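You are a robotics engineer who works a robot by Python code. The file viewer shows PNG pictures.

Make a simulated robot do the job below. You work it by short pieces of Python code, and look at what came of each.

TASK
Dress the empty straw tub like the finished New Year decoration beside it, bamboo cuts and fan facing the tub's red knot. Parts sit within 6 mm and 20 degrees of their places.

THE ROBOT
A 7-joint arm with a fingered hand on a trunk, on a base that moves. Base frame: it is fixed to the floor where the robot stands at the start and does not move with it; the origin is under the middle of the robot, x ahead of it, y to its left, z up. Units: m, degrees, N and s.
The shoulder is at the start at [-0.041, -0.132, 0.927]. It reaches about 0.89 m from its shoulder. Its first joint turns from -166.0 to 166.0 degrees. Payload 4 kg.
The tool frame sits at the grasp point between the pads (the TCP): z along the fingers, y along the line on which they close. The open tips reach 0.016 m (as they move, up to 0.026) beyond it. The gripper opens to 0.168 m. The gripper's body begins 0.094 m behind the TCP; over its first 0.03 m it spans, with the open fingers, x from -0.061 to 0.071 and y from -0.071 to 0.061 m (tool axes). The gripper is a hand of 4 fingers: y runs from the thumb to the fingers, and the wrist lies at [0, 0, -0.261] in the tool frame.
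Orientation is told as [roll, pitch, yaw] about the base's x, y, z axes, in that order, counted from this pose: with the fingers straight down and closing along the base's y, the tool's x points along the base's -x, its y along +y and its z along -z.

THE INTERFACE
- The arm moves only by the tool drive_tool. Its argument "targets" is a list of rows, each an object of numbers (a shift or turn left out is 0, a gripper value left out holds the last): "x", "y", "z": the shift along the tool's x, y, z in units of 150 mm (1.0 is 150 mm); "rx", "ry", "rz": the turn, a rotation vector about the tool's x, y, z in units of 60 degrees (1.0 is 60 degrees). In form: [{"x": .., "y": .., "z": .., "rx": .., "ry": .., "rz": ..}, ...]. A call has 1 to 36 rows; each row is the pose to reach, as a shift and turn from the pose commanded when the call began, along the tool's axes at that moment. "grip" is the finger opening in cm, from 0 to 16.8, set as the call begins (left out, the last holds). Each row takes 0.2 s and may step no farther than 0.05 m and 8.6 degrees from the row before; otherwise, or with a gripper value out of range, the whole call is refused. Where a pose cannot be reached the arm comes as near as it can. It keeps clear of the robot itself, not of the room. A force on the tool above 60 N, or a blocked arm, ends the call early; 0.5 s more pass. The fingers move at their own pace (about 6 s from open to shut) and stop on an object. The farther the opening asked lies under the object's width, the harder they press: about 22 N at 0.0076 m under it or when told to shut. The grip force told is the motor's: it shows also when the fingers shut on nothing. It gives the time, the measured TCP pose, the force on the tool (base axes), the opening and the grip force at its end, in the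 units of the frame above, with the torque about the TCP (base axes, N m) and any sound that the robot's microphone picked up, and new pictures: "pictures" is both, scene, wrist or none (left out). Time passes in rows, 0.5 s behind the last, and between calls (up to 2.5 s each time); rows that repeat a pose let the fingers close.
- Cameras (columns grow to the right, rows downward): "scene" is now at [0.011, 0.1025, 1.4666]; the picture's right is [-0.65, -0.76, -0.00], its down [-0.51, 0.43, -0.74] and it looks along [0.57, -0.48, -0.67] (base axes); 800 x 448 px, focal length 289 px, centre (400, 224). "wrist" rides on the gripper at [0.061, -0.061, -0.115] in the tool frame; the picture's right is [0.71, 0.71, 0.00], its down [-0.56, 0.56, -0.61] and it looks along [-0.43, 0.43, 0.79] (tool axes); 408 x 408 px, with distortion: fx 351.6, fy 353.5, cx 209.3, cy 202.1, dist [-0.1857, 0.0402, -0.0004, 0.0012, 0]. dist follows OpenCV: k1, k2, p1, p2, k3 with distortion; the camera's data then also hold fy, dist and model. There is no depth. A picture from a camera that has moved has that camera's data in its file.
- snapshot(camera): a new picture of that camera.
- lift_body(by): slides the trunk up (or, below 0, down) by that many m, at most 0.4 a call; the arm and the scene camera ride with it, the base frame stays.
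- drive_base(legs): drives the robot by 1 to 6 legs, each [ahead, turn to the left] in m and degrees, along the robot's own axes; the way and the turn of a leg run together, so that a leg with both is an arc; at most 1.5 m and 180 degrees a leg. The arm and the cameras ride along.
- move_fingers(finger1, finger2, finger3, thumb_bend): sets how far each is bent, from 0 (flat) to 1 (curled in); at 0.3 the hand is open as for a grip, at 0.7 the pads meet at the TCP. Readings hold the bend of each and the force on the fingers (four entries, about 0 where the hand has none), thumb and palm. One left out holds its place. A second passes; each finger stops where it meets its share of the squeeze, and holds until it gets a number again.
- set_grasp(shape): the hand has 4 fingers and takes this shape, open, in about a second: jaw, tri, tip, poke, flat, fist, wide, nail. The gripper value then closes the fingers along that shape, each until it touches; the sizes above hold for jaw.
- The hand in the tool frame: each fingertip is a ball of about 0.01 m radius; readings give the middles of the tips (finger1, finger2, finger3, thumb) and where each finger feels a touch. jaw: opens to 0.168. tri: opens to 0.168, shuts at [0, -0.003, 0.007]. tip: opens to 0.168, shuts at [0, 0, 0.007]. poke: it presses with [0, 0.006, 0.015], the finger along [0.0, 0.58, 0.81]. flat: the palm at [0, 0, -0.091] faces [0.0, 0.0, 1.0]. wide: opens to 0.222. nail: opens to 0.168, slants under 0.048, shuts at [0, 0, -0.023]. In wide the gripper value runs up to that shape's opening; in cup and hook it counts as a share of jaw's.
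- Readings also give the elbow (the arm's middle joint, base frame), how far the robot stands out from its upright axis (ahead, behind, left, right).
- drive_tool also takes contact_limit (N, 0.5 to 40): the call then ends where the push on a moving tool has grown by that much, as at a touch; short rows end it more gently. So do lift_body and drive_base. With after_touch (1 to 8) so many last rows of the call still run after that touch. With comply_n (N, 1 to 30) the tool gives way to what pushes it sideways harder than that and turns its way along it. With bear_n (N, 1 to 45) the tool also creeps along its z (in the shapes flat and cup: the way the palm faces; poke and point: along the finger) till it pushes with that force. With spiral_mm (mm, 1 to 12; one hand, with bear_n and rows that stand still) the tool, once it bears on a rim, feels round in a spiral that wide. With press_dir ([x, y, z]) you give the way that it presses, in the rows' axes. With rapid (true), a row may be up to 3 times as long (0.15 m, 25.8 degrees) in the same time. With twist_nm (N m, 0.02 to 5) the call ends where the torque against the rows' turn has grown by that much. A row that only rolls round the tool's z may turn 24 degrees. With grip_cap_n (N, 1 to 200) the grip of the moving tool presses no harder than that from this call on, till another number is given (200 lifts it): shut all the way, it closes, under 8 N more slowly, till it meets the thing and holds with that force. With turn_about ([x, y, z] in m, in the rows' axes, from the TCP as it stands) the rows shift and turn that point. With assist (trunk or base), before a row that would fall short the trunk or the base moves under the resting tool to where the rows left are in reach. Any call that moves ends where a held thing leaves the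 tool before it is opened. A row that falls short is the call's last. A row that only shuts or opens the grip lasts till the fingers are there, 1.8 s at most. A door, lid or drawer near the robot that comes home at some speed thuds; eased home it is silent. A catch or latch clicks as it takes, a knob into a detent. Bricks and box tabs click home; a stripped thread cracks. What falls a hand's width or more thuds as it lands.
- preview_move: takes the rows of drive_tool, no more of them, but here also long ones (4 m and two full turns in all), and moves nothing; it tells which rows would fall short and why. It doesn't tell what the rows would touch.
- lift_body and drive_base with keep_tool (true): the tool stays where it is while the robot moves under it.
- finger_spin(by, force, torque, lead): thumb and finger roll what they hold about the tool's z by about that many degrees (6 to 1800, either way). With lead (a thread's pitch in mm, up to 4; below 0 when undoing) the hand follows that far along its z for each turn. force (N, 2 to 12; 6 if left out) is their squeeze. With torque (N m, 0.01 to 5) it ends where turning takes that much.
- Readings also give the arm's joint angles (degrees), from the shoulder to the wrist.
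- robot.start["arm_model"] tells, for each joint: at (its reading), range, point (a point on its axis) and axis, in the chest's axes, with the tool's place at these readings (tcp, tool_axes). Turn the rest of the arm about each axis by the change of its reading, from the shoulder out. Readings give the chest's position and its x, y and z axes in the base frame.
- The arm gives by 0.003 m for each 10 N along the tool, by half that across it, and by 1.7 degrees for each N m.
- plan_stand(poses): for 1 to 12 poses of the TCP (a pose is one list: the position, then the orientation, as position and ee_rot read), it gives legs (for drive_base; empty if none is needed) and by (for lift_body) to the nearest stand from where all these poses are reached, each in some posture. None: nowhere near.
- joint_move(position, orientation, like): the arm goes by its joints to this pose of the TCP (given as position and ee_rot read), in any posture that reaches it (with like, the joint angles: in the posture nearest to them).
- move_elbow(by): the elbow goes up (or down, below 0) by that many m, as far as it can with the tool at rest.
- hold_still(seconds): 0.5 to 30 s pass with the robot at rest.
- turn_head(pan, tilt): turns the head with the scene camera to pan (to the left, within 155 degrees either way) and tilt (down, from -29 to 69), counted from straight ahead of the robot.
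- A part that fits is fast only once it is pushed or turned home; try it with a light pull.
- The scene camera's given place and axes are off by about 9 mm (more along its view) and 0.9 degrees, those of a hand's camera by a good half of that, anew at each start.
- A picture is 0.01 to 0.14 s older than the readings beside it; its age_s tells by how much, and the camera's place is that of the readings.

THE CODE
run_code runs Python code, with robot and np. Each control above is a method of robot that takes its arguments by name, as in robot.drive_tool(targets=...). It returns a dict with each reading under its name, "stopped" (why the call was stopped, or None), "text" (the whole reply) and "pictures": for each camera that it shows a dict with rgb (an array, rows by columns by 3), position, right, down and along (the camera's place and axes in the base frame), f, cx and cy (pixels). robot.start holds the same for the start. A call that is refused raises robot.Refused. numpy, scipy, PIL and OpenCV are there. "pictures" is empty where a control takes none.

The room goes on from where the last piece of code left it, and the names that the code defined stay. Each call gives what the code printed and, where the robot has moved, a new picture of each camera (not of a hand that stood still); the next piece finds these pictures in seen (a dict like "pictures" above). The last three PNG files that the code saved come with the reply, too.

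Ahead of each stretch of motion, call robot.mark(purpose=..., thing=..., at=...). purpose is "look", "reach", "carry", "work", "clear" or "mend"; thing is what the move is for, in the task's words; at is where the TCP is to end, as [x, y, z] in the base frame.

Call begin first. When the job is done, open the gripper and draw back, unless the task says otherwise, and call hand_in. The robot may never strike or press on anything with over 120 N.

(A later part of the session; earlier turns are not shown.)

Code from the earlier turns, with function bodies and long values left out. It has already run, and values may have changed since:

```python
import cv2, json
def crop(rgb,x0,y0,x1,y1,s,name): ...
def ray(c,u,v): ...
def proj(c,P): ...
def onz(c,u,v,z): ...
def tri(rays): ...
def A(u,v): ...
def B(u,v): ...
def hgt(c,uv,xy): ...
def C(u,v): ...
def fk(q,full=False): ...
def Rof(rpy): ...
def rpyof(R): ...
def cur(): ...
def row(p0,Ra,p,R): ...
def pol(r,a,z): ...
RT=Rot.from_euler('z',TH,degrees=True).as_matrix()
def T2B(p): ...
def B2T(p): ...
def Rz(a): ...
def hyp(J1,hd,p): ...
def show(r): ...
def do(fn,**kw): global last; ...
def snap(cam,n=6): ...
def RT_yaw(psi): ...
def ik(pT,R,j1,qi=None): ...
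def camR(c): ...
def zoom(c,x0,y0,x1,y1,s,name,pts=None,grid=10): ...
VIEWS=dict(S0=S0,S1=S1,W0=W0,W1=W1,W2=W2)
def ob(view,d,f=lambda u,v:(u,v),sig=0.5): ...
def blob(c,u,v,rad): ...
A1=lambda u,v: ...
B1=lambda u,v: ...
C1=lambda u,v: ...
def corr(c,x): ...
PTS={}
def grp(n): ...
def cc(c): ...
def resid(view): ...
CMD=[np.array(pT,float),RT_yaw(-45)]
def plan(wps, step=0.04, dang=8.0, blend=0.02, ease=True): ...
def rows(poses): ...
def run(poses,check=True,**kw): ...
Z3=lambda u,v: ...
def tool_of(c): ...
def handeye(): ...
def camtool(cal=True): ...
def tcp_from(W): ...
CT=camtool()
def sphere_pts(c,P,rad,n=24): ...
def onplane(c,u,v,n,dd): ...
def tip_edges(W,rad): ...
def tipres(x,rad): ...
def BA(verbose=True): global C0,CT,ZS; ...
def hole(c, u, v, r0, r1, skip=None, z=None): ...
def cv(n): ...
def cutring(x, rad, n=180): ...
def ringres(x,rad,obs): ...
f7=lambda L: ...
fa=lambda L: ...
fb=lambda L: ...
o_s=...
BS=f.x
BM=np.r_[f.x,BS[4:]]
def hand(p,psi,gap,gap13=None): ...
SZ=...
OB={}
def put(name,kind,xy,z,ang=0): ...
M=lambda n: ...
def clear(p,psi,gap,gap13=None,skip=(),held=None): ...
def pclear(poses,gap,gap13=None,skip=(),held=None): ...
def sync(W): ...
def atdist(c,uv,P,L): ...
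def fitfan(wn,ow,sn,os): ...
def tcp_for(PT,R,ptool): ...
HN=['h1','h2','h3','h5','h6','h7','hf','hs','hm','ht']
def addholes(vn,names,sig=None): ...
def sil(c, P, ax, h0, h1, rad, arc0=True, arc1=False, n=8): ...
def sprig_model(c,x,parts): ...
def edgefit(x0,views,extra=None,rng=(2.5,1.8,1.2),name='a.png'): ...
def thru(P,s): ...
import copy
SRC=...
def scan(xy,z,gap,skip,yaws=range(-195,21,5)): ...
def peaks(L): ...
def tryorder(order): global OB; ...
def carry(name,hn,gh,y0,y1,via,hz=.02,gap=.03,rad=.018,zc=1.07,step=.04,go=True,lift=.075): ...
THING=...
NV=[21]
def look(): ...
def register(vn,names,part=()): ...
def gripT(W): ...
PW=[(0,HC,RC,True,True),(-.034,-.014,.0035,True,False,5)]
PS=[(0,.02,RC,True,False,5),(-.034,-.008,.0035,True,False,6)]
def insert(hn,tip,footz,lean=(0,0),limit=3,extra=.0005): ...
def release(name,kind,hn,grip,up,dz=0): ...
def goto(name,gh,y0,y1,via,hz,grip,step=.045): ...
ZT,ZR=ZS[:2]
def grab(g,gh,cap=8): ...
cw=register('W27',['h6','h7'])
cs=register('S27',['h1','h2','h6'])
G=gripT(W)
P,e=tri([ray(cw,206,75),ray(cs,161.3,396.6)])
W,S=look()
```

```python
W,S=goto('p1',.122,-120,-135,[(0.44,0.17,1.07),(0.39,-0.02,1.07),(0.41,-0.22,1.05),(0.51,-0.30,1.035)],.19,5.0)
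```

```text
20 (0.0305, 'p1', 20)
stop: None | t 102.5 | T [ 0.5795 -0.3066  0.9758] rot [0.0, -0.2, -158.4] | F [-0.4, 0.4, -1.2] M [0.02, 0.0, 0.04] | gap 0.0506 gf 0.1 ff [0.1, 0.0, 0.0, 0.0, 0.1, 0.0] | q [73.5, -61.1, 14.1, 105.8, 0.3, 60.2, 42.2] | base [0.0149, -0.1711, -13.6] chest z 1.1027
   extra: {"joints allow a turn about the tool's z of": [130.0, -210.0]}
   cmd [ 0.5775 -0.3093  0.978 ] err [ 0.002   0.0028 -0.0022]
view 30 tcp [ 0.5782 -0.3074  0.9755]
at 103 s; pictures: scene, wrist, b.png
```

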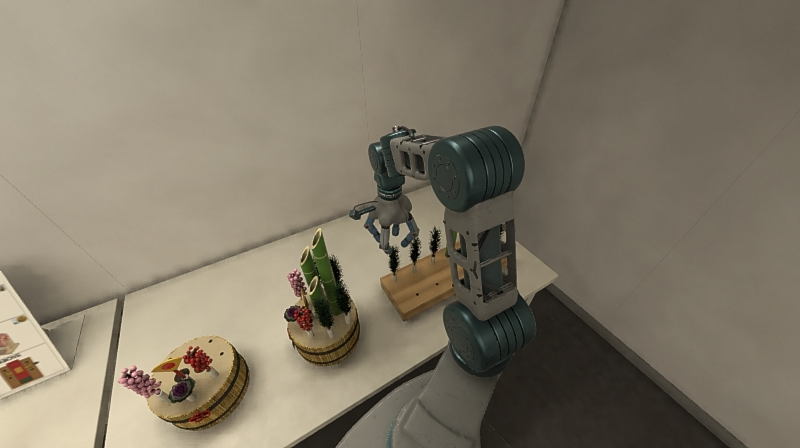

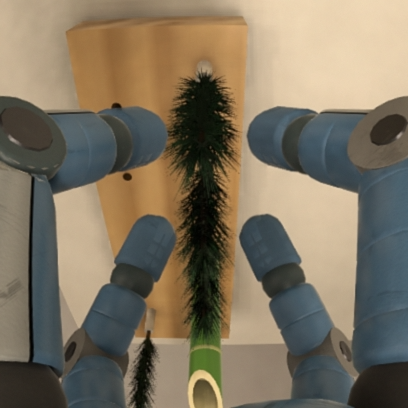

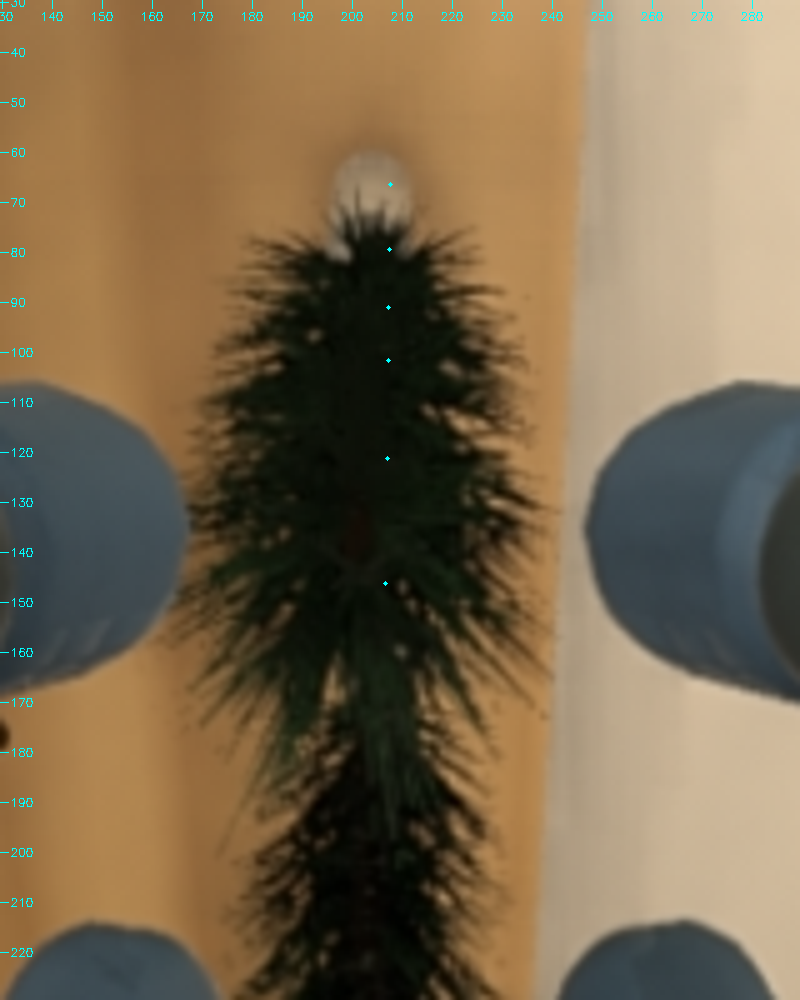

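```python
def axis_xy(W,uvb,uvt=None,ht=.14,frac=.75):
    sync(W);Rt=tcp_from(W)[1];p=CMD[0]
    b=p+B2T(Rt@onplane(CT,*uvb,(0,0,1),p[2]-ZR));t=b if uvt is None else p+B2T(Rt@onplane(CT,*uvt,(0,0,1),p[2]-ZR-ht))
    print('base',b,'top',t);return (b+(t-b)*frac)[:2]
g=axis_xy(W,(203.8,66.7),(201.3,144),frac=.5)
assert np.linalg.norm(g-SRC['p1'][:2])<.004
grab(g,.117);W,S=look();zoom(W,130,50,290,270,5,'a.png')
```

```text
base [ 0.5751 -0.3092  0.788 ] top [ 0.5756 -0.3078  0.928 ]
stop: None | t 104.3 | T [ 0.5761 -0.3098  0.9057] rot [0.0, -0.2, -158.4] | F [-0.2, 0.4, -0.1] M [-0.01, 0.02, 0.0] | gap 0.0506 gf 0.1 ff [0.0, 0.0, 0.1, 0.0, 0.0, 0.0] | q [73.9, -61.1, 21.2, 111.4, 0.2, 47.5, 41.8] | base [0.0149, -0.1712, -13.6] chest z 1.1027
   extra: {"joints allow a turn about the tool's z of": [130.0, -210.0]}
   cmd [ 0.5753 -0.3085  0.905 ] err [ 0.0008 -0.0013  0.0007]
stop: None | t 105.5 | T [ 0.5762 -0.3098  0.9059] rot [0.1, -0.2, -158.4] | F [-0.3, -0.1, -0.4] M [-0.01, -0.01, 0.01] | gap 0.0424 gf 8.4 ff [6.7, 7.0, 7.2, 0.0, 5.8, 0.0] | q [73.9, -61.1, 21.1, 111.4, 0.2, 47.5, 41.8] | base [0.0149, -0.1712, -13.6] chest z 1.1027
   extra: {'mean force': [0.03, 0.15, 0.08], 'touch': [[0.0217, 0.0005, 0.0056], [-0.0004, 0.0212, 0.0068], [-0.0222, 0.0002, 0.0061], [0.0001, -0.0224, 0.006]], "joints allow a turn about the tool's z of": [130.0, -210.0]}
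[[0.031, -0.0007, 0.0051], [0.0001, 0.0283, 0.0067], [-0.029, -0.0002, 0.0055], [-0.0002, -0.0302, 0.0062]] [0.61, 0.61, 0.61, 0.59]
view 31 tcp [ 0.5754 -0.31    0.9065]
at 106 s; pictures: scene, wrist, a.png
```

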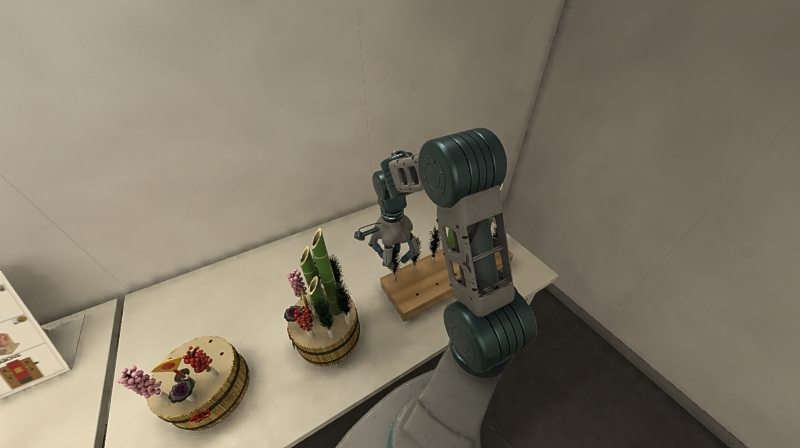

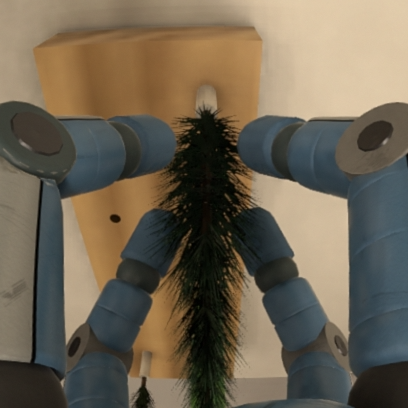

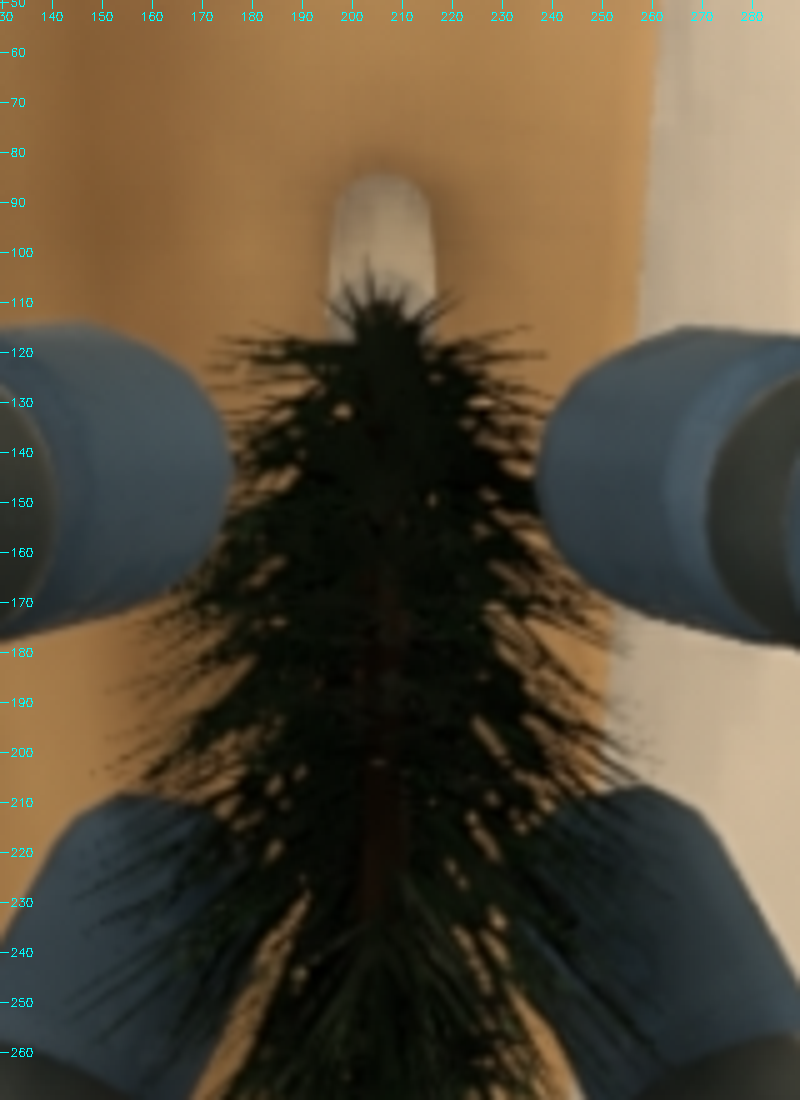

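```python
SZ.update(pine=(.162,.022),plum=(.146,.016),berry=(.118,.016))
def put(name,kind,xy,z,ang=180):
    d=np.array([np.cos(np.radians(ang)),np.sin(np.radians(ang))]);xy=np.array(xy[:2])
    if kind=='fan': OB[name]=[(xy+d*s,z+.116-19*s*s,.002) for s in np.linspace(-.026,.026,14)]
    elif kind in('bs','bm','bt'):
        zc=z+SZ[kind][0]-.022;OB[name]=[(xy+.013*np.array([np.cos(a),np.sin(a)]),zc-.022*np.cos(a-np.radians(ang)),.002) for a in np.linspace(0,2*np.pi,16,endpoint=False)]+[(xy,zc-.022,.015)]
    else: OB[name]=[(xy,z+SZ[kind][0],SZ[kind][1])]
def clear(p,psi,gap,gap13=None,skip=(),held=None):
    X,r=hand(np.array(p,float),psi,gap,gap13)
    if held:
        R=RT.T@(RT_yaw(psi) if np.isscalar(psi) else psi)
        H=[(np.array(p)+R[:,2]*z,rr) for z0,z1,rr in held for z in np.arange(z0,z1+1e-6,.005)];X=np.vstack([X,[h[0] for h in H]]);r=np.r_[r,[h[1] for h in H]]
    L=[(n,*o) for n,l in OB.items() if n not in skip for o in l];xy=np.array([l[1] for l in L]);top=np.array([l[2] for l in L]);rr=np.array([l[3] for l in L])
    a=np.linalg.norm(X[:,None,:2]-xy[None],axis=2)-rr;b=X[:,2:3]-top
    d=(np.hypot(np.maximum(a,0),np.maximum(b,0))+np.minimum(np.maximum(a,b),0)-r[:,None]).min(0);i=d.argmin()
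    return round(float(d[i]),4),L[i][0]
for n in('p1','p2','p3','p4'): SRC[n]=PTS['t_'+n]-[.0015,0,0];put(n,'pine',SRC[n],ZR)
put('plum','plum',PTS['h5'],ZT);put('berry','berry',PTS['h3'],ZT);put('fan','fan',PTS['hf'],ZT,90)
put('bs','bs',BS,ZR,111);put('bm','bm',BM,ZR,144);put('bt','bt',(BS+BM)/2,ZR,-80)
for n,k in dict(h1='pine',h2='pine',h6='pine',h7='pine',h3='berry',h5='plum',h4='kale',hs='bs',hm='bm',ht='bt').items(): put('M'+n,k,M(n),ZT-(.02 if k in('bs','bm','bt') else 0),81)
def best(xy,z,gap,skip): return max(scan(xy,z,gap,skip,range(-180,-90,3)),key=lambda l:l[1])
def tryorder(order):
    global OB
    keep=copy.deepcopy(OB)
    for n,k,hn,gh,gap in order:
        print('  ',n,hn,[(dz,)+best(PTS[hn],ZT+gh+.007+dz,gap,(n,)) for dz in(0,.01,.02,.03)]);put(n,k,PTS[hn],ZT-(.02 if k in('bs','bm','bt') else 0))
    OB=keep
L=[('p1','pine','h6',.11,.052),('p2','pine','h7',.125,.052)]
print('pines first');tryorder(L+[('p3','pine','h2',.125,.052),('p4','pine','h1',.125,.052),('bs','bs','hs',.132,.036),('bm','bm','hm',.19,.038),('bt','bt','ht',.245,.038)])
print('h1, short, h2');tryorder(L+[('p3','pine','h1',.125,.052),('bs','bs','hs',.128,.036),('p4','pine','h2',.125,.052)])
```

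```text
pines first
   p1 h6 [(0, -114, 0.0089, 'plum'), (0.01, -114, 0.0089, 'plum'), (0.02, -114, 0.0089, 'plum'), (0.03, -114, 0.0089, 'plum')]
   p2 h7 [(0, -159, 0.0047, 'p1'), (0.01, -159, 0.0047, 'p1'), (0.02, -159, 0.0047, 'p1'), (0.03, -159, 0.0048, 'p1')]
   p3 h2 [(0, -153, 0.0101, 'berry'), (0.01, -156, 0.0155, 'berry'), (0.02, -153, 0.0232, 'berry'), (0.03, -156, 0.0318, 'berry')]
   p4 h1 [(0, -111, 0.0054, 'p3'), (0.01, -111, 0.0054, 'p3'), (0.02, -111, 0.0054, 'p3'), (0.03, -111, 0.0055, 'p3')]
   bs hs [(0, -138, -0.0078, 'p3'), (0.01, -135, -0.0057, 'p3'), (0.02, -129, -0.0029, 'p4'), (0.03, -126, 0.0009, 'p3')]
   bm hm [(0, -117, 0.017, 'bs'), (0.01, -117, 0.0229, 'bs'), (0.02, -117, 0.0305, 'bs'), (0.03, -117, 0.039, 'bs')]
   bt ht [(0, -171, 0.0076, 'bm'), (0.01, -174, 0.0136, 'bm'), (0.02, -174, 0.0215, 'bm'), (0.03, -174, 0.03, 'bm')]
h1, short, h2
   p1 h6 [(0, -114, 0.0089, 'plum'), (0.01, -114, 0.0089, 'plum'), (0.02, -114, 0.0089, 'plum'), (0.03, -114, 0.0089, 'plum')]
   p2 h7 [(0, -159, 0.0047, 'p1'), (0.01, -159, 0.0047, 'p1'), (0.02, -159, 0.0047, 'p1'), (0.03, -159, 0.0048, 'p1')]
   p3 h1 [(0, -135, 0.0286, 'p2'), (0.01, -135, 0.0297, 'p2'), (0.02, -135, 0.0312, 'p2'), (0.03, -135, 0.0331, 'p2')]
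   bs hs [(0, -165, 0.0039, 'p3'), (0.01, -159, 0.0094, 'p3'), (0.02, -159, 0.0102, 'p3'), (0.03, -159, 0.0121, 'p3')]
   p4 h2 [(0, -120, -0.0025, 'berry'), (0.01, -117, 0.0013, 'p3'), (0.02, -117, 0.0013, 'p3'), (0.03, -117, 0.0018, 'p3')]
at 106 s; pictures: none, as the robot has not moved
```

```python
Wg=W
r=carry('p1','h6',.118,-135,-114,[(0.43,-0.27,1.04),(0.38,-0.1,1.06),(0.43,0.06,1.055),(0.572,0.125,1.045),(0.578,0.26,1.045)],gap=.043,rad=.022,step=.042)
W,S=look();print(r['fingertips'])
zoom(W,90,0,330,150,6,'a.png',[proj(cc(W),T2B(PTS[n])) for n in HN]);zoom(S,110,335,190,405,14,'b.png',[proj(cc(S),T2B(PTS[n])) for n in HN],grid=5)
```

```text
25 (0.0122, 'plum', 25)
stop: None | t 111.0 | T [0.56   0.3078 1.023 ] rot [0.2, -0.2, -137.4] | F [-0.3, -0.5, -0.5] M [0.01, -0.01, -0.03] | gap 0.0433 gf 8.2 ff [6.5, 7.5, 6.1, 0.1, 6.3, 0.1] | q [1.9, -51.7, 44.3, 49.3, 3.7, 86.5, 80.1] | base [0.0149, -0.1712, -13.6] chest z 1.1037
   extra: {'touch': [[0.0226, -0.0001, 0.0067], [-0.0003, 0.0209, 0.0071], [-0.0217, -0.0002, 0.0063], [-0.0007, -0.0237, 0.006]], "joints allow a turn about the tool's z of": [170.0, -310.0]}
   cmd [0.5603 0.3091 1.0228] err [-0.0003 -0.0012  0.0002]
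view 32 tcp [0.5594 0.3077 1.0233]
[[0.0295, -0.0008, 0.0059], [0.0001, 0.0283, 0.0067], [-0.029, -0.0002, 0.0055], [-0.0002, -0.0302, 0.0062]]
at 111 s; pictures: scene, wrist, a.png, b.png
```

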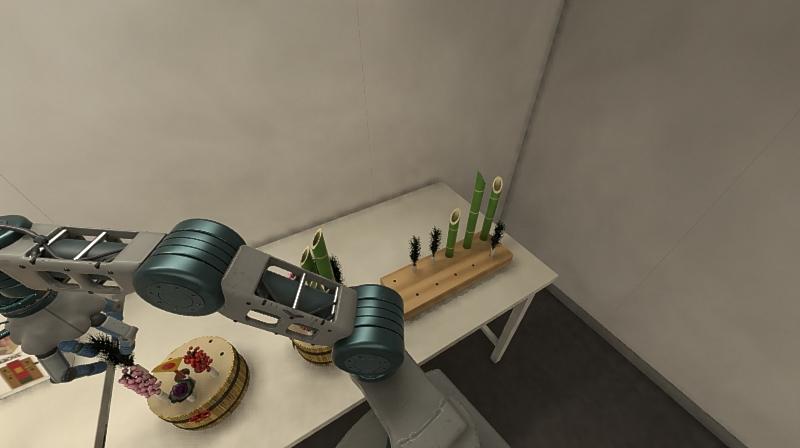

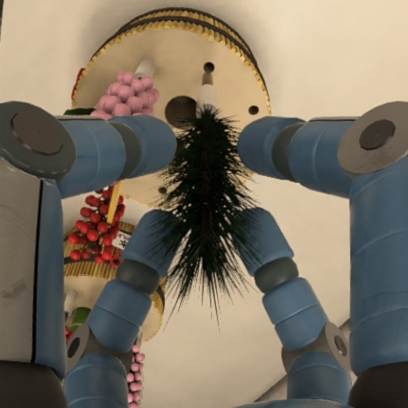

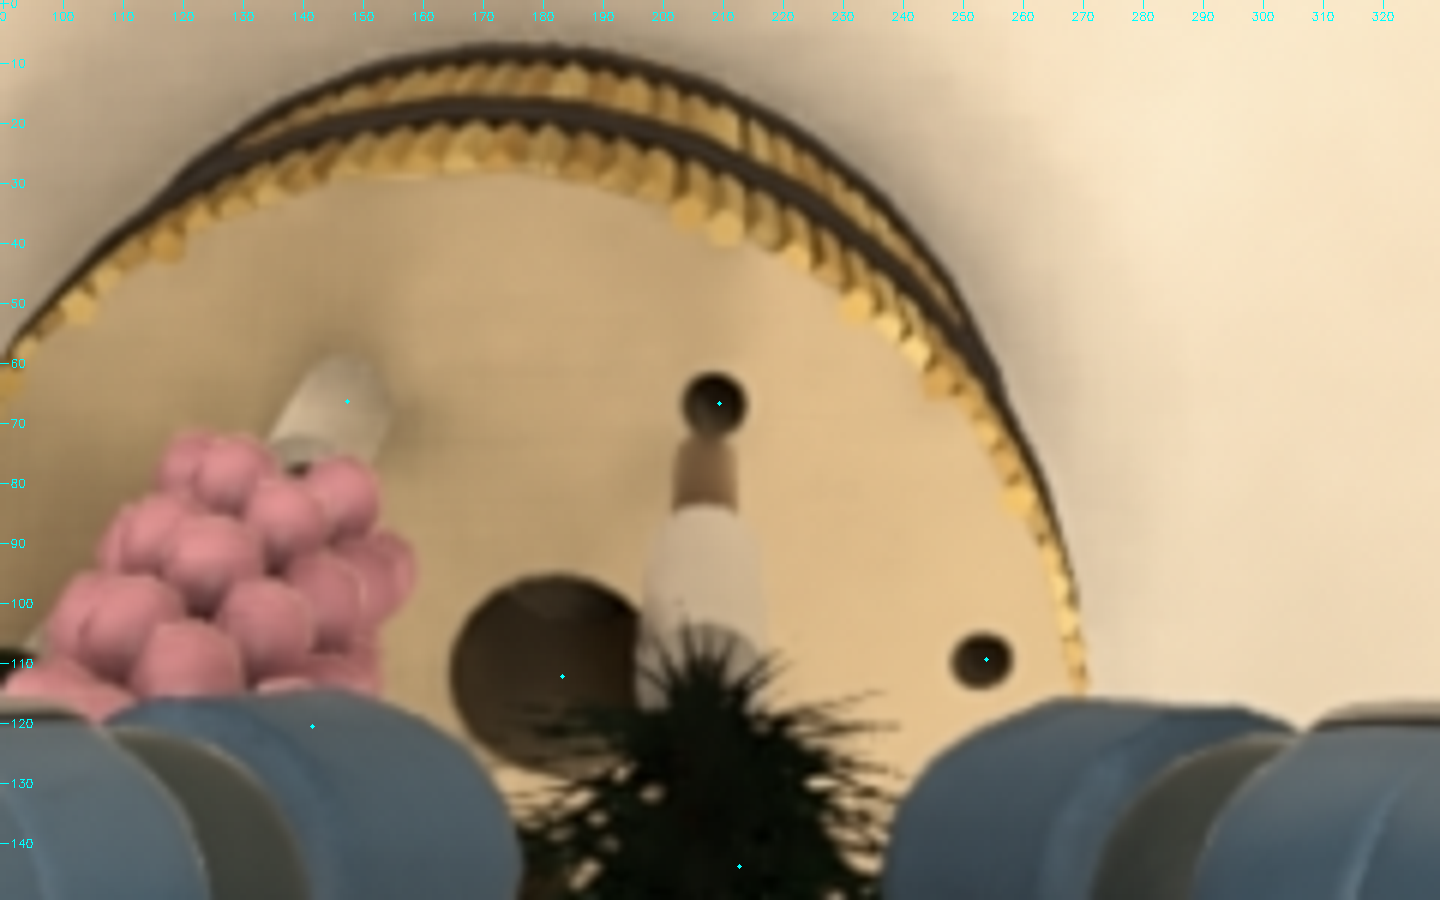

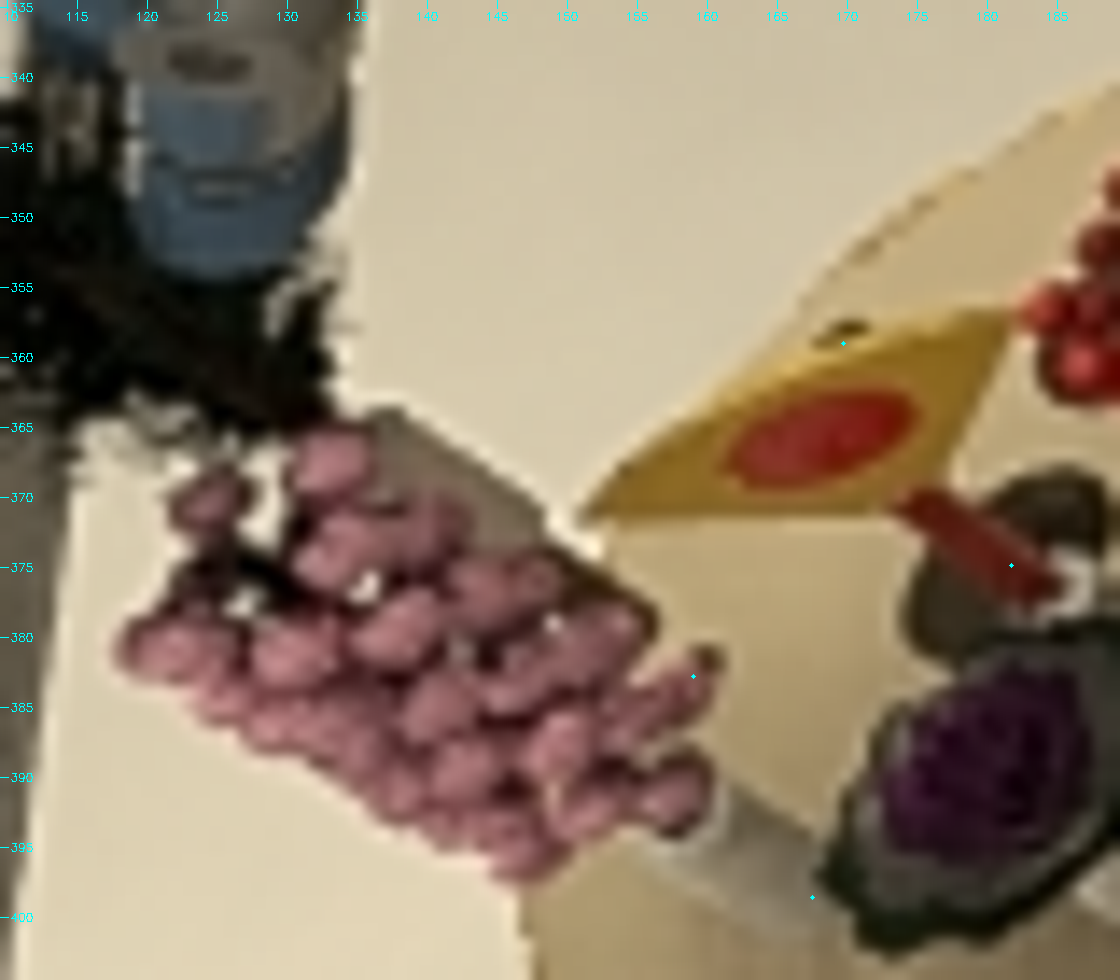

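```python
def sprigfit(k,hn,gh,wholes,sholes,use_scene=True,part=None):
    cw=register('W%d'%k,wholes,part if part is not None else (hn,));cs=register('S%d'%k,sholes);W=VIEWS['W%d'%k]
    sh=B2T(cw['position']-cc(W)['position']);G=gripT(W)+sh;z=.6*tcp_from(W)[0][2]+.4*W['r']['position'][2]-gh
    ex=lambda x:np.r_[thru(G,.0008)(x),(x[2]-z)/.0006]
    # coarse start: brown stem in the hand picture
    bestx=None;g=W['rgb'].astype(float);gx=cv2.Sobel(g,cv2.CV_64F,1,0);gy=cv2.Sobel(g,cv2.CV_64F,0,1)
    for dx in np.arange(-.006,.0061,.0005):
        for dy in np.arange(-.006,.0061,.0005):
            x=np.r_[G[0]+dx,G[1]+dy,z,-dx/(G[2]-z),-dy/(G[2]-z)];uv,nn=sprig_model(cw,x,PW);I=np.round(uv).astype(int)
            sc=np.minimum(np.linalg.norm(gx[I[:,1],I[:,0]]*nn[:,:1]+gy[I[:,1],I[:,0]]*nn[:,1:],axis=1),200).sum()
            if bestx is None or sc>bestx[0]: bestx=(sc,x)
    x=edgefit(bestx[1],[(cw,PW)]+([(cs,PS)] if use_scene else []),ex);print('grip',G,'hole',PTS[hn])
    if not use_scene:
        uv=sprig_model(cs,x,PS)[0];m=uv.mean(0).astype(int);zoom(cs,m[0]-20,m[1]-20,m[0]+20,m[1]+20,20,'b.png',uv)
    return x
x=sprigfit(32,'h6',.1182,['h6','h7'],['h1','h2'],False)
```

```text
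h6 [-0.5 -0.6] 4.3; h7 [-0.4 -0.6] 4.3; W32 [ 0.2  0.1 -0.2 -0.1  0.7 -0.4  0.1  0.2  0.2  0.1]
S32 [-0.2  0.2  0.3 -0.2  0.1 -0.   0.1  0.   0.1 -0.1]
sleeve foot [0.5594 0.3076 0.9053] lean deg [-0.1775 -0.1248] sd [0.0002 0.0003 0.0007 0.004  0.0041] rms 0.86 tip [0.5595 0.3077 0.8693]
grip [0.5591 0.3087 1.0171] hole [0.5603 0.3091 0.8488]
at 111 s; pictures: a.png, b.png
```

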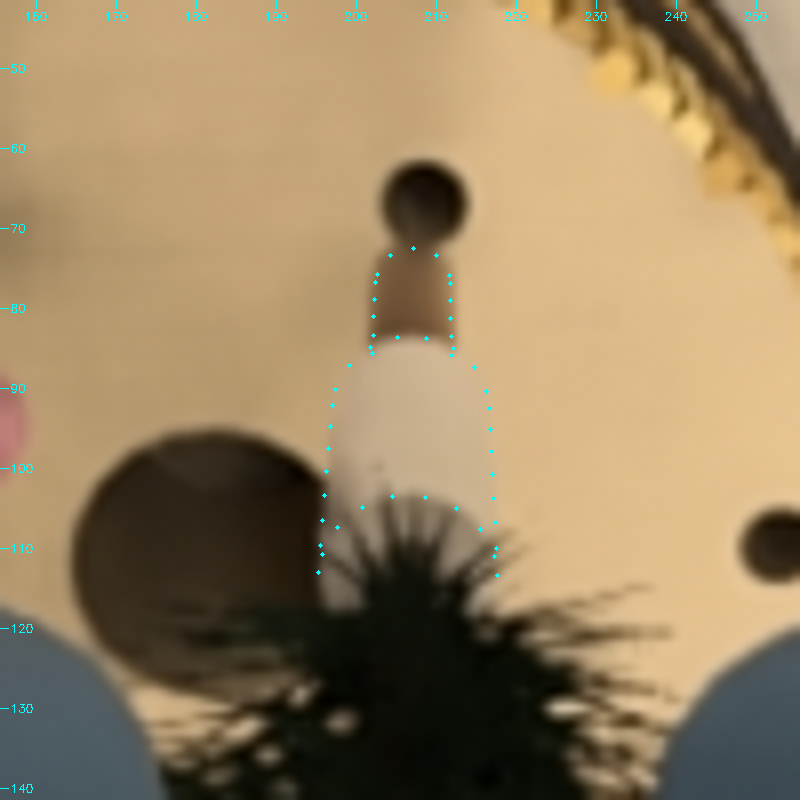

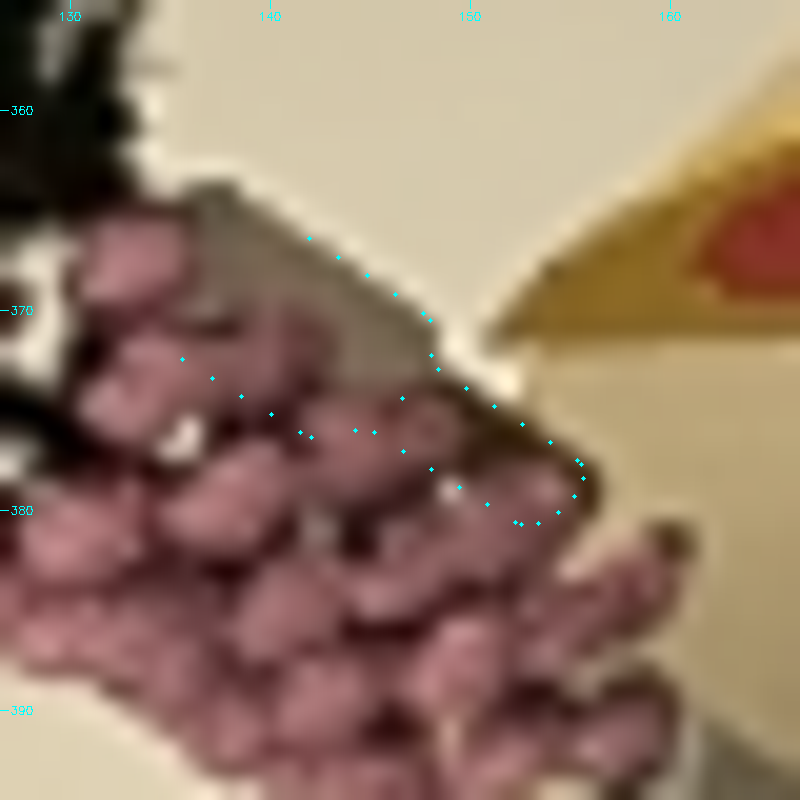

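```python
W,S=insert('h6',x[:2]-.034*x[3:],x[2],x[3:],extra=.001)
```

```text
stop: stopped in row 12: the force on the tool changed by as much as was asked; the commanded pose now lies on the row's line, as far along as the tool got | t 114.2 | T [0.562  0.3101 0.9674] rot [0.2, -0.1, -137.4] | F [0.3, -0.5, 1.1] M [0.01, 0.06, -0.02] | gap 0.0438 gf 7.5 ff [6.3, 7.8, 6.3, 0.0, 7.2, 0.0] | q [5.0, -54.9, 48.0, 54.0, 0.9, 78.2, 83.0] | base [0.0149, -0.1712, -13.6] chest z 1.1037
   extra: {'touch': [[0.022, -0.0006, 0.0059], [-0.0005, 0.0209, 0.0061], [-0.0215, -0.0003, 0.0058], [0.0002, -0.023, 0.0054]], "joints allow a turn about the tool's z of": [90.0, -250.0], 'stopped in row 12': "the force on the tool changed by as much as was asked; the commanded pose now lies on the row's line, as far along as the tool got"}
   (cmd reset from reading)
   cmd [0.562  0.3101 0.9674] err [0. 0. 0.]
view 33 tcp [0.5616 0.3094 0.9667]
at 114 s; pictures: scene, wrist, a.png
```

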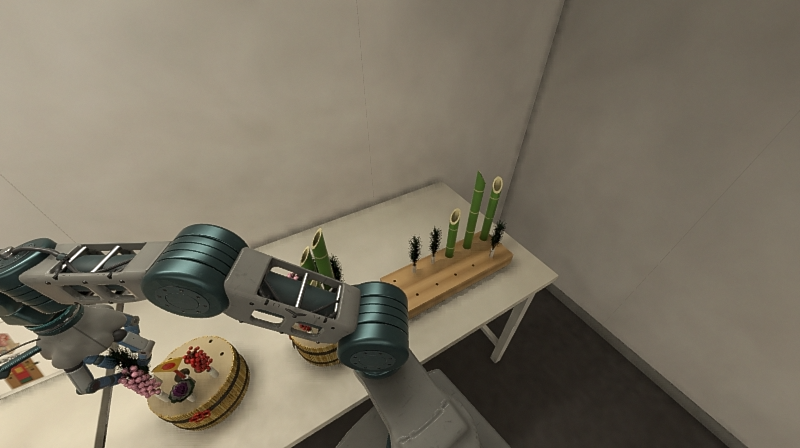

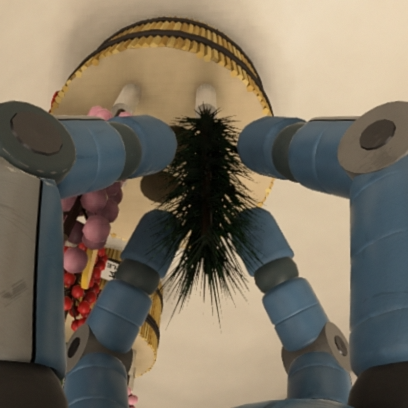

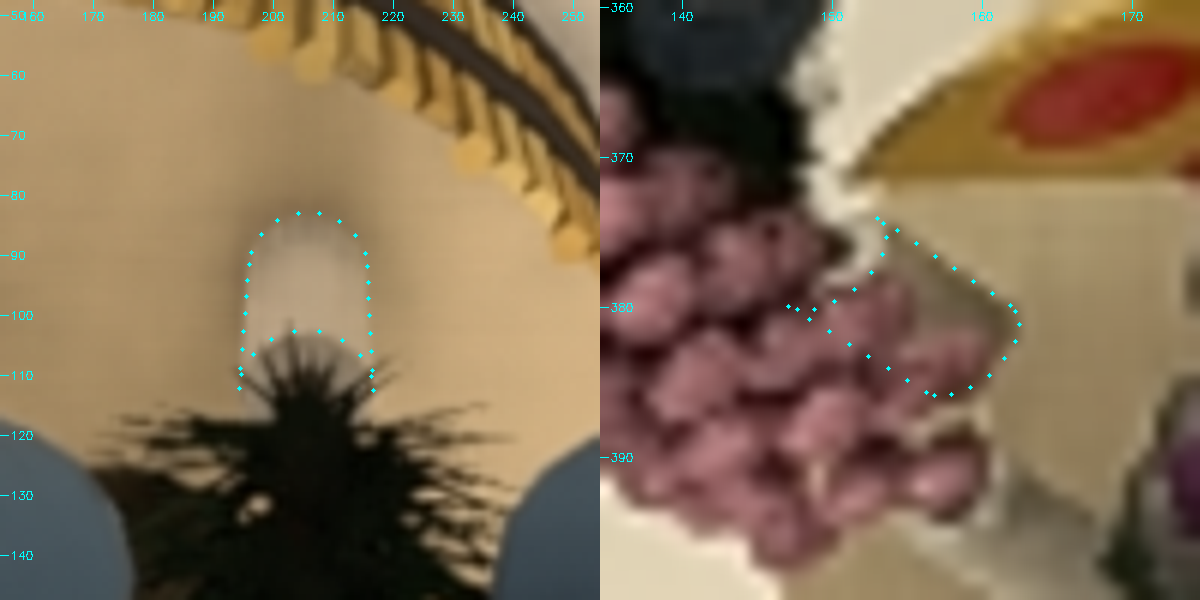

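```python
release('p1','pine','h6',5.8,.075)
W,S=look();zoom(W,40,0,340,230,4,'a.png',grid=20)
W,S=goto('p2',.13,-114,-135,[(0.47,0.17,1.052),(0.39,-0.02,1.06),(0.41,-0.24,1.05),(0.51,-0.36,1.035)],.19,5.8)
```

```text
stop: None | t 116.5 | T [0.5619 0.31   1.0412] rot [0.1, -0.1, -137.4] | F [0.1, 0.0, -0.3] M [0.01, -0.05, 0.0] | gap 0.0579 gf 0.0 ff [0.0, 0.0, 0.1, 0.1, 0.0, 0.0] | q [-2.6, -46.4, 42.2, 49.2, 5.7, 88.6, 77.3] | base [0.0149, -0.1712, -13.6] chest z 1.1037
   extra: {"joints allow a turn about the tool's z of": [160.0, -300.0]}
   cmd [0.562  0.3101 1.0424] err [-0.0001 -0.0002 -0.0012]
view 34 tcp [0.5605 0.3088 1.0414]
22 (0.0161, 'p1', 1)
stop: None | t 121.3 | T [ 0.5745 -0.386   0.9771] rot [-0.2, -0.1, -158.6] | F [-0.7, -0.7, -0.2] M [0.0, -0.04, 0.02] | gap 0.0579 gf 0.0 ff [0.0, 0.1, 0.0, 0.0, 0.0, 0.0] | q [76.4, -52.3, 16.9, 102.0, 0.1, 61.4, 30.9] | base [0.0148, -0.1712, -13.6] chest z 1.1039
   extra: {"joints allow a turn about the tool's z of": [150.0, -200.0]}
   cmd [ 0.5757 -0.3847  0.978 ] err [-0.0012 -0.0014 -0.0009]
view 35 tcp [ 0.5728 -0.3864  0.9762]
at 121 s; pictures: scene, wrist, a.png, b.png
```

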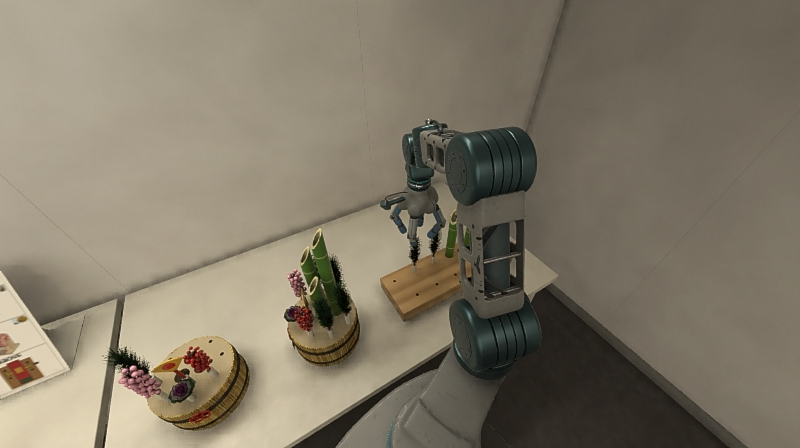

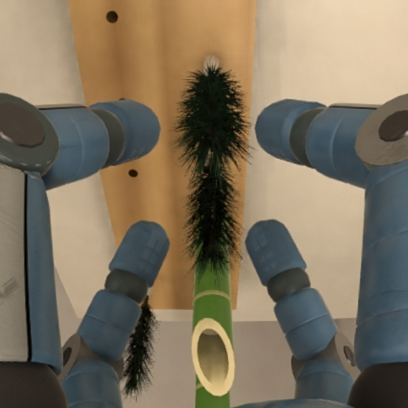

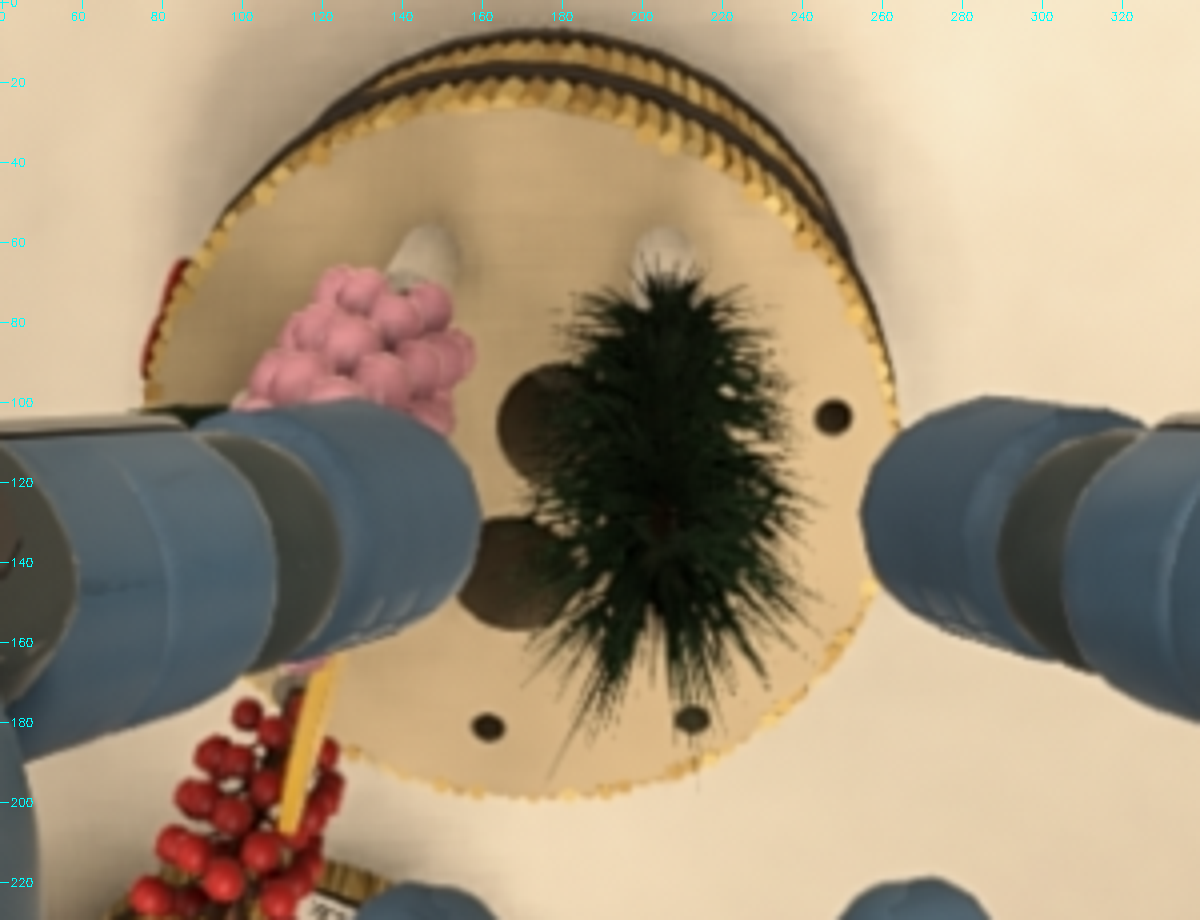

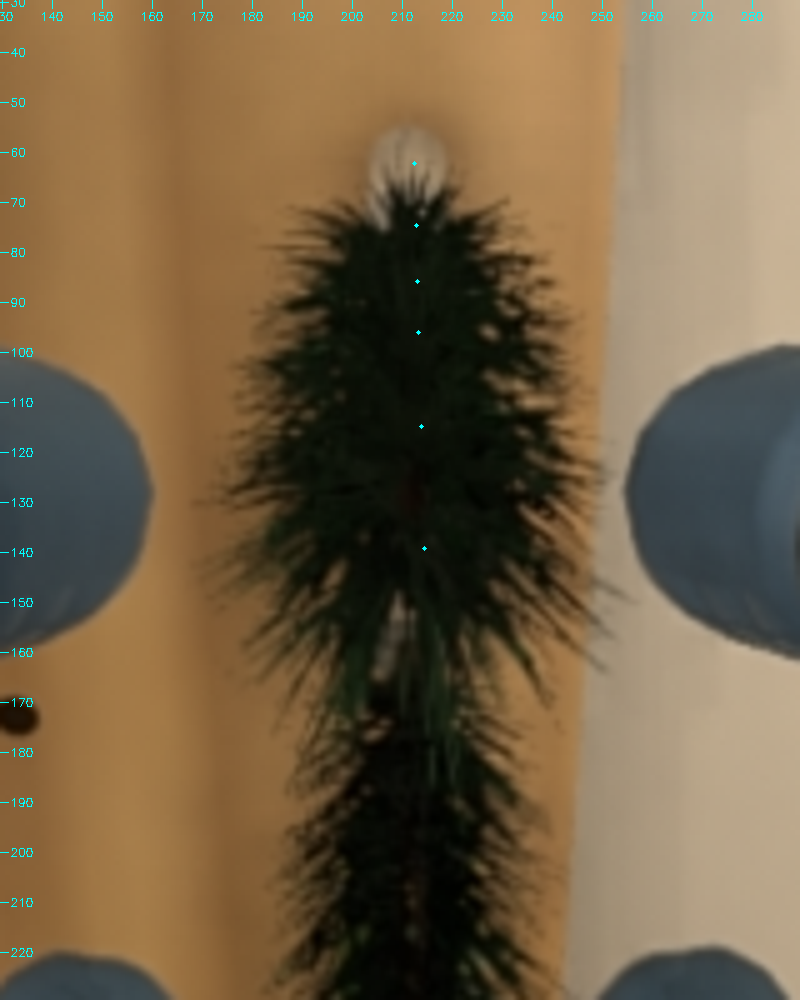

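```python
g=axis_xy(W,(211.2,62.2),(211.5,136),ht=.137,frac=.5)
assert np.linalg.norm(g-SRC['p2'][:2])<.004
grab(g,.130);W,S=look()
```

```text
base [ 0.5758 -0.3846  0.788 ] top [ 0.5754 -0.3844  0.925 ]
stop: None | t 122.9 | T [ 0.5765 -0.3826  0.9196] rot [-0.1, -0.1, -158.6] | F [-1.1, 0.5, 0.2] M [0.0, 0.02, -0.01] | gap 0.0579 gf 0.0 ff [0.0, 0.0, 0.1, 0.0, 0.0, 0.0] | q [76.1, -52.4, 22.7, 106.2, 0.1, 51.2, 31.3] | base [0.0149, -0.1712, -13.6] chest z 1.1039
   extra: {"joints allow a turn about the tool's z of": [150.0, -200.0]}
   cmd [ 0.5756 -0.3845  0.918 ] err [0.0009 0.0019 0.0016]
stop: None | t 124.3 | T [ 0.5765 -0.3828  0.9191] rot [-0.1, -0.1, -158.6] | F [-0.4, 0.3, 0.1] M [0.0, 0.0, 0.0] | gap 0.0401 gf 7.8 ff [7.2, 7.5, 6.7, 0.0, 7.8, 0.0] | q [76.1, -52.4, 22.7, 106.3, 0.1, 51.1, 31.3] | base [0.0149, -0.1712, -13.6] chest z 1.1039
   extra: {'mean force': [-0.05, -0.08, 0.0], 'touch': [[0.0209, -0.0004, 0.006], [0.0, 0.0219, 0.0063], [-0.0238, 0.0004, 0.0064], [0.0001, -0.0225, 0.007]], "joints allow a turn about the tool's z of": [150.0, -200.0]}
[[0.0279, 0.0003, 0.0067], [-0.0005, 0.03, 0.0074], [-0.0311, 0.0002, 0.0064], [-0.0005, -0.0291, 0.0074]] [0.61, 0.6, 0.6, 0.61]
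view 36 tcp [ 0.5768 -0.3833  0.9184]
at 124 s; pictures: scene, wrist
```

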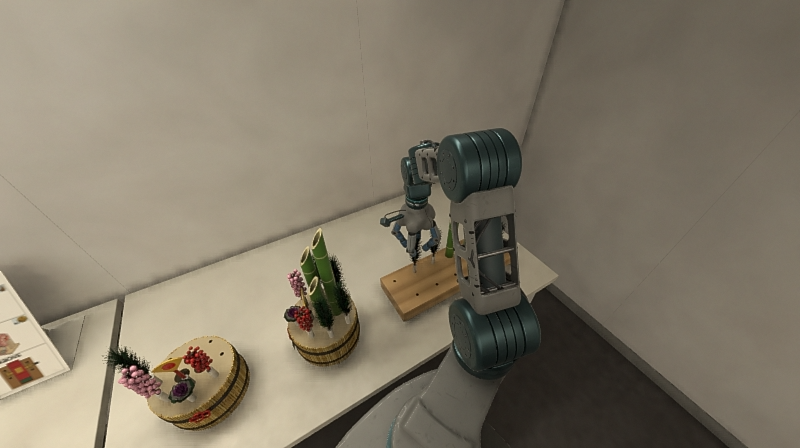

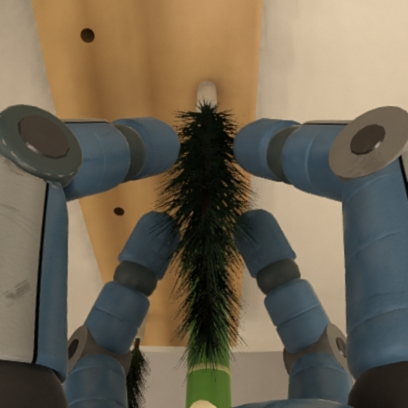

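```python
def carry(name,hn,gh,y0,y1,via,hz=.02,gap=.03,rad=.018,step=.042,go=True,lift=.075,over=.01):
    H=PTS[hn];c=CMD[0].copy();hov=H+[0,0,gh+.036+hz]
    robot.mark(purpose='carry',thing=THING[name],at=T2B(H+[0,0,gh]).tolist())
    pts=[c+[0,0,lift]]+via+[hov+[0,0,over],hov]
    n=len(pts);ys=[y0]+list(np.linspace(y0,y1,n-3))+[y1,y1]
    poses=plan(list(zip(pts,ys)),step=step,blend=.015)
    cl=pclear(poses,gap,None,(name,),[(0,gh-.06,rad),(gh-.06,gh+.036,.007)]);print(len(poses),cl)
    assert cl[0]>.003
    if go: return run(poses)
r=carry('p2','h7',.1307,-135,-159,[(0.43,-0.31,1.04),(0.38,-0.1,1.06),(0.43,0.06,1.055),(0.585,0.13,1.05),(0.615,0.23,1.048)],gap=.043,rad=.022)
W,S=look();print(r['fingertips'])
zoom(W,90,0,330,150,6,'c.png',[proj(cc(W),T2B(PTS[n])) for n in HN])
x=sprigfit(NV[0],'h7',.1307,['h7'],['h1','h2'],False)
```

```text
26 (0.0093, 'p1', 26)
stop: None | t 130.0 | T [0.6109 0.2886 1.038 ] rot [0.0, -0.1, 177.6] | F [0.7, -1.2, -0.5] M [-0.01, 0.02, -0.04] | gap 0.04 gf 8.2 ff [7.1, 7.8, 7.2, 0.0, 8.1, 0.0] | q [0.1, -42.9, 49.3, 37.8, 1.4, 92.9, 120.4] | base [0.0149, -0.1712, -13.6] chest z 1.1037
   extra: {'touch': [[0.0205, 0.0, 0.0069], [-0.0003, 0.0235, 0.007], [-0.0242, -0.0003, 0.0055], [-0.0003, -0.0225, 0.0061]], "joints allow a turn about the tool's z of": [110.0, -330.0]}
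   cmd [0.6094 0.2884 1.0355] err [0.0014 0.0002 0.0025]
view 37 tcp [0.6114 0.2895 1.0366]
[[0.0279, 0.0003, 0.0067], [0.0001, 0.0305, 0.0065], [-0.0311, 0.0002, 0.0064], [0.0001, -0.0296, 0.0059]]
h7 [-1.9  0.5] 4.3; W37 [ 0.1 -0.   2.2 -0.3 -0.1  0.1  0.4  0.2]
S37 [-0.3  0.2  0.4 -0.2  0.1 -0.   0.1  0.   0.1 -0.1]
sleeve foot [0.6114 0.2878 0.9067] lean deg [-0.1691 -0.1452] sd [0.0001 0.0002 0.0006 0.0036 0.0053] rms 1.1 tip [0.6115 0.2879 0.8707]
grip [0.6118 0.288  1.0305] hole [0.6094 0.2884 0.8488]
at 130 s; pictures: scene, wrist, c.png, a.png, b.png
```

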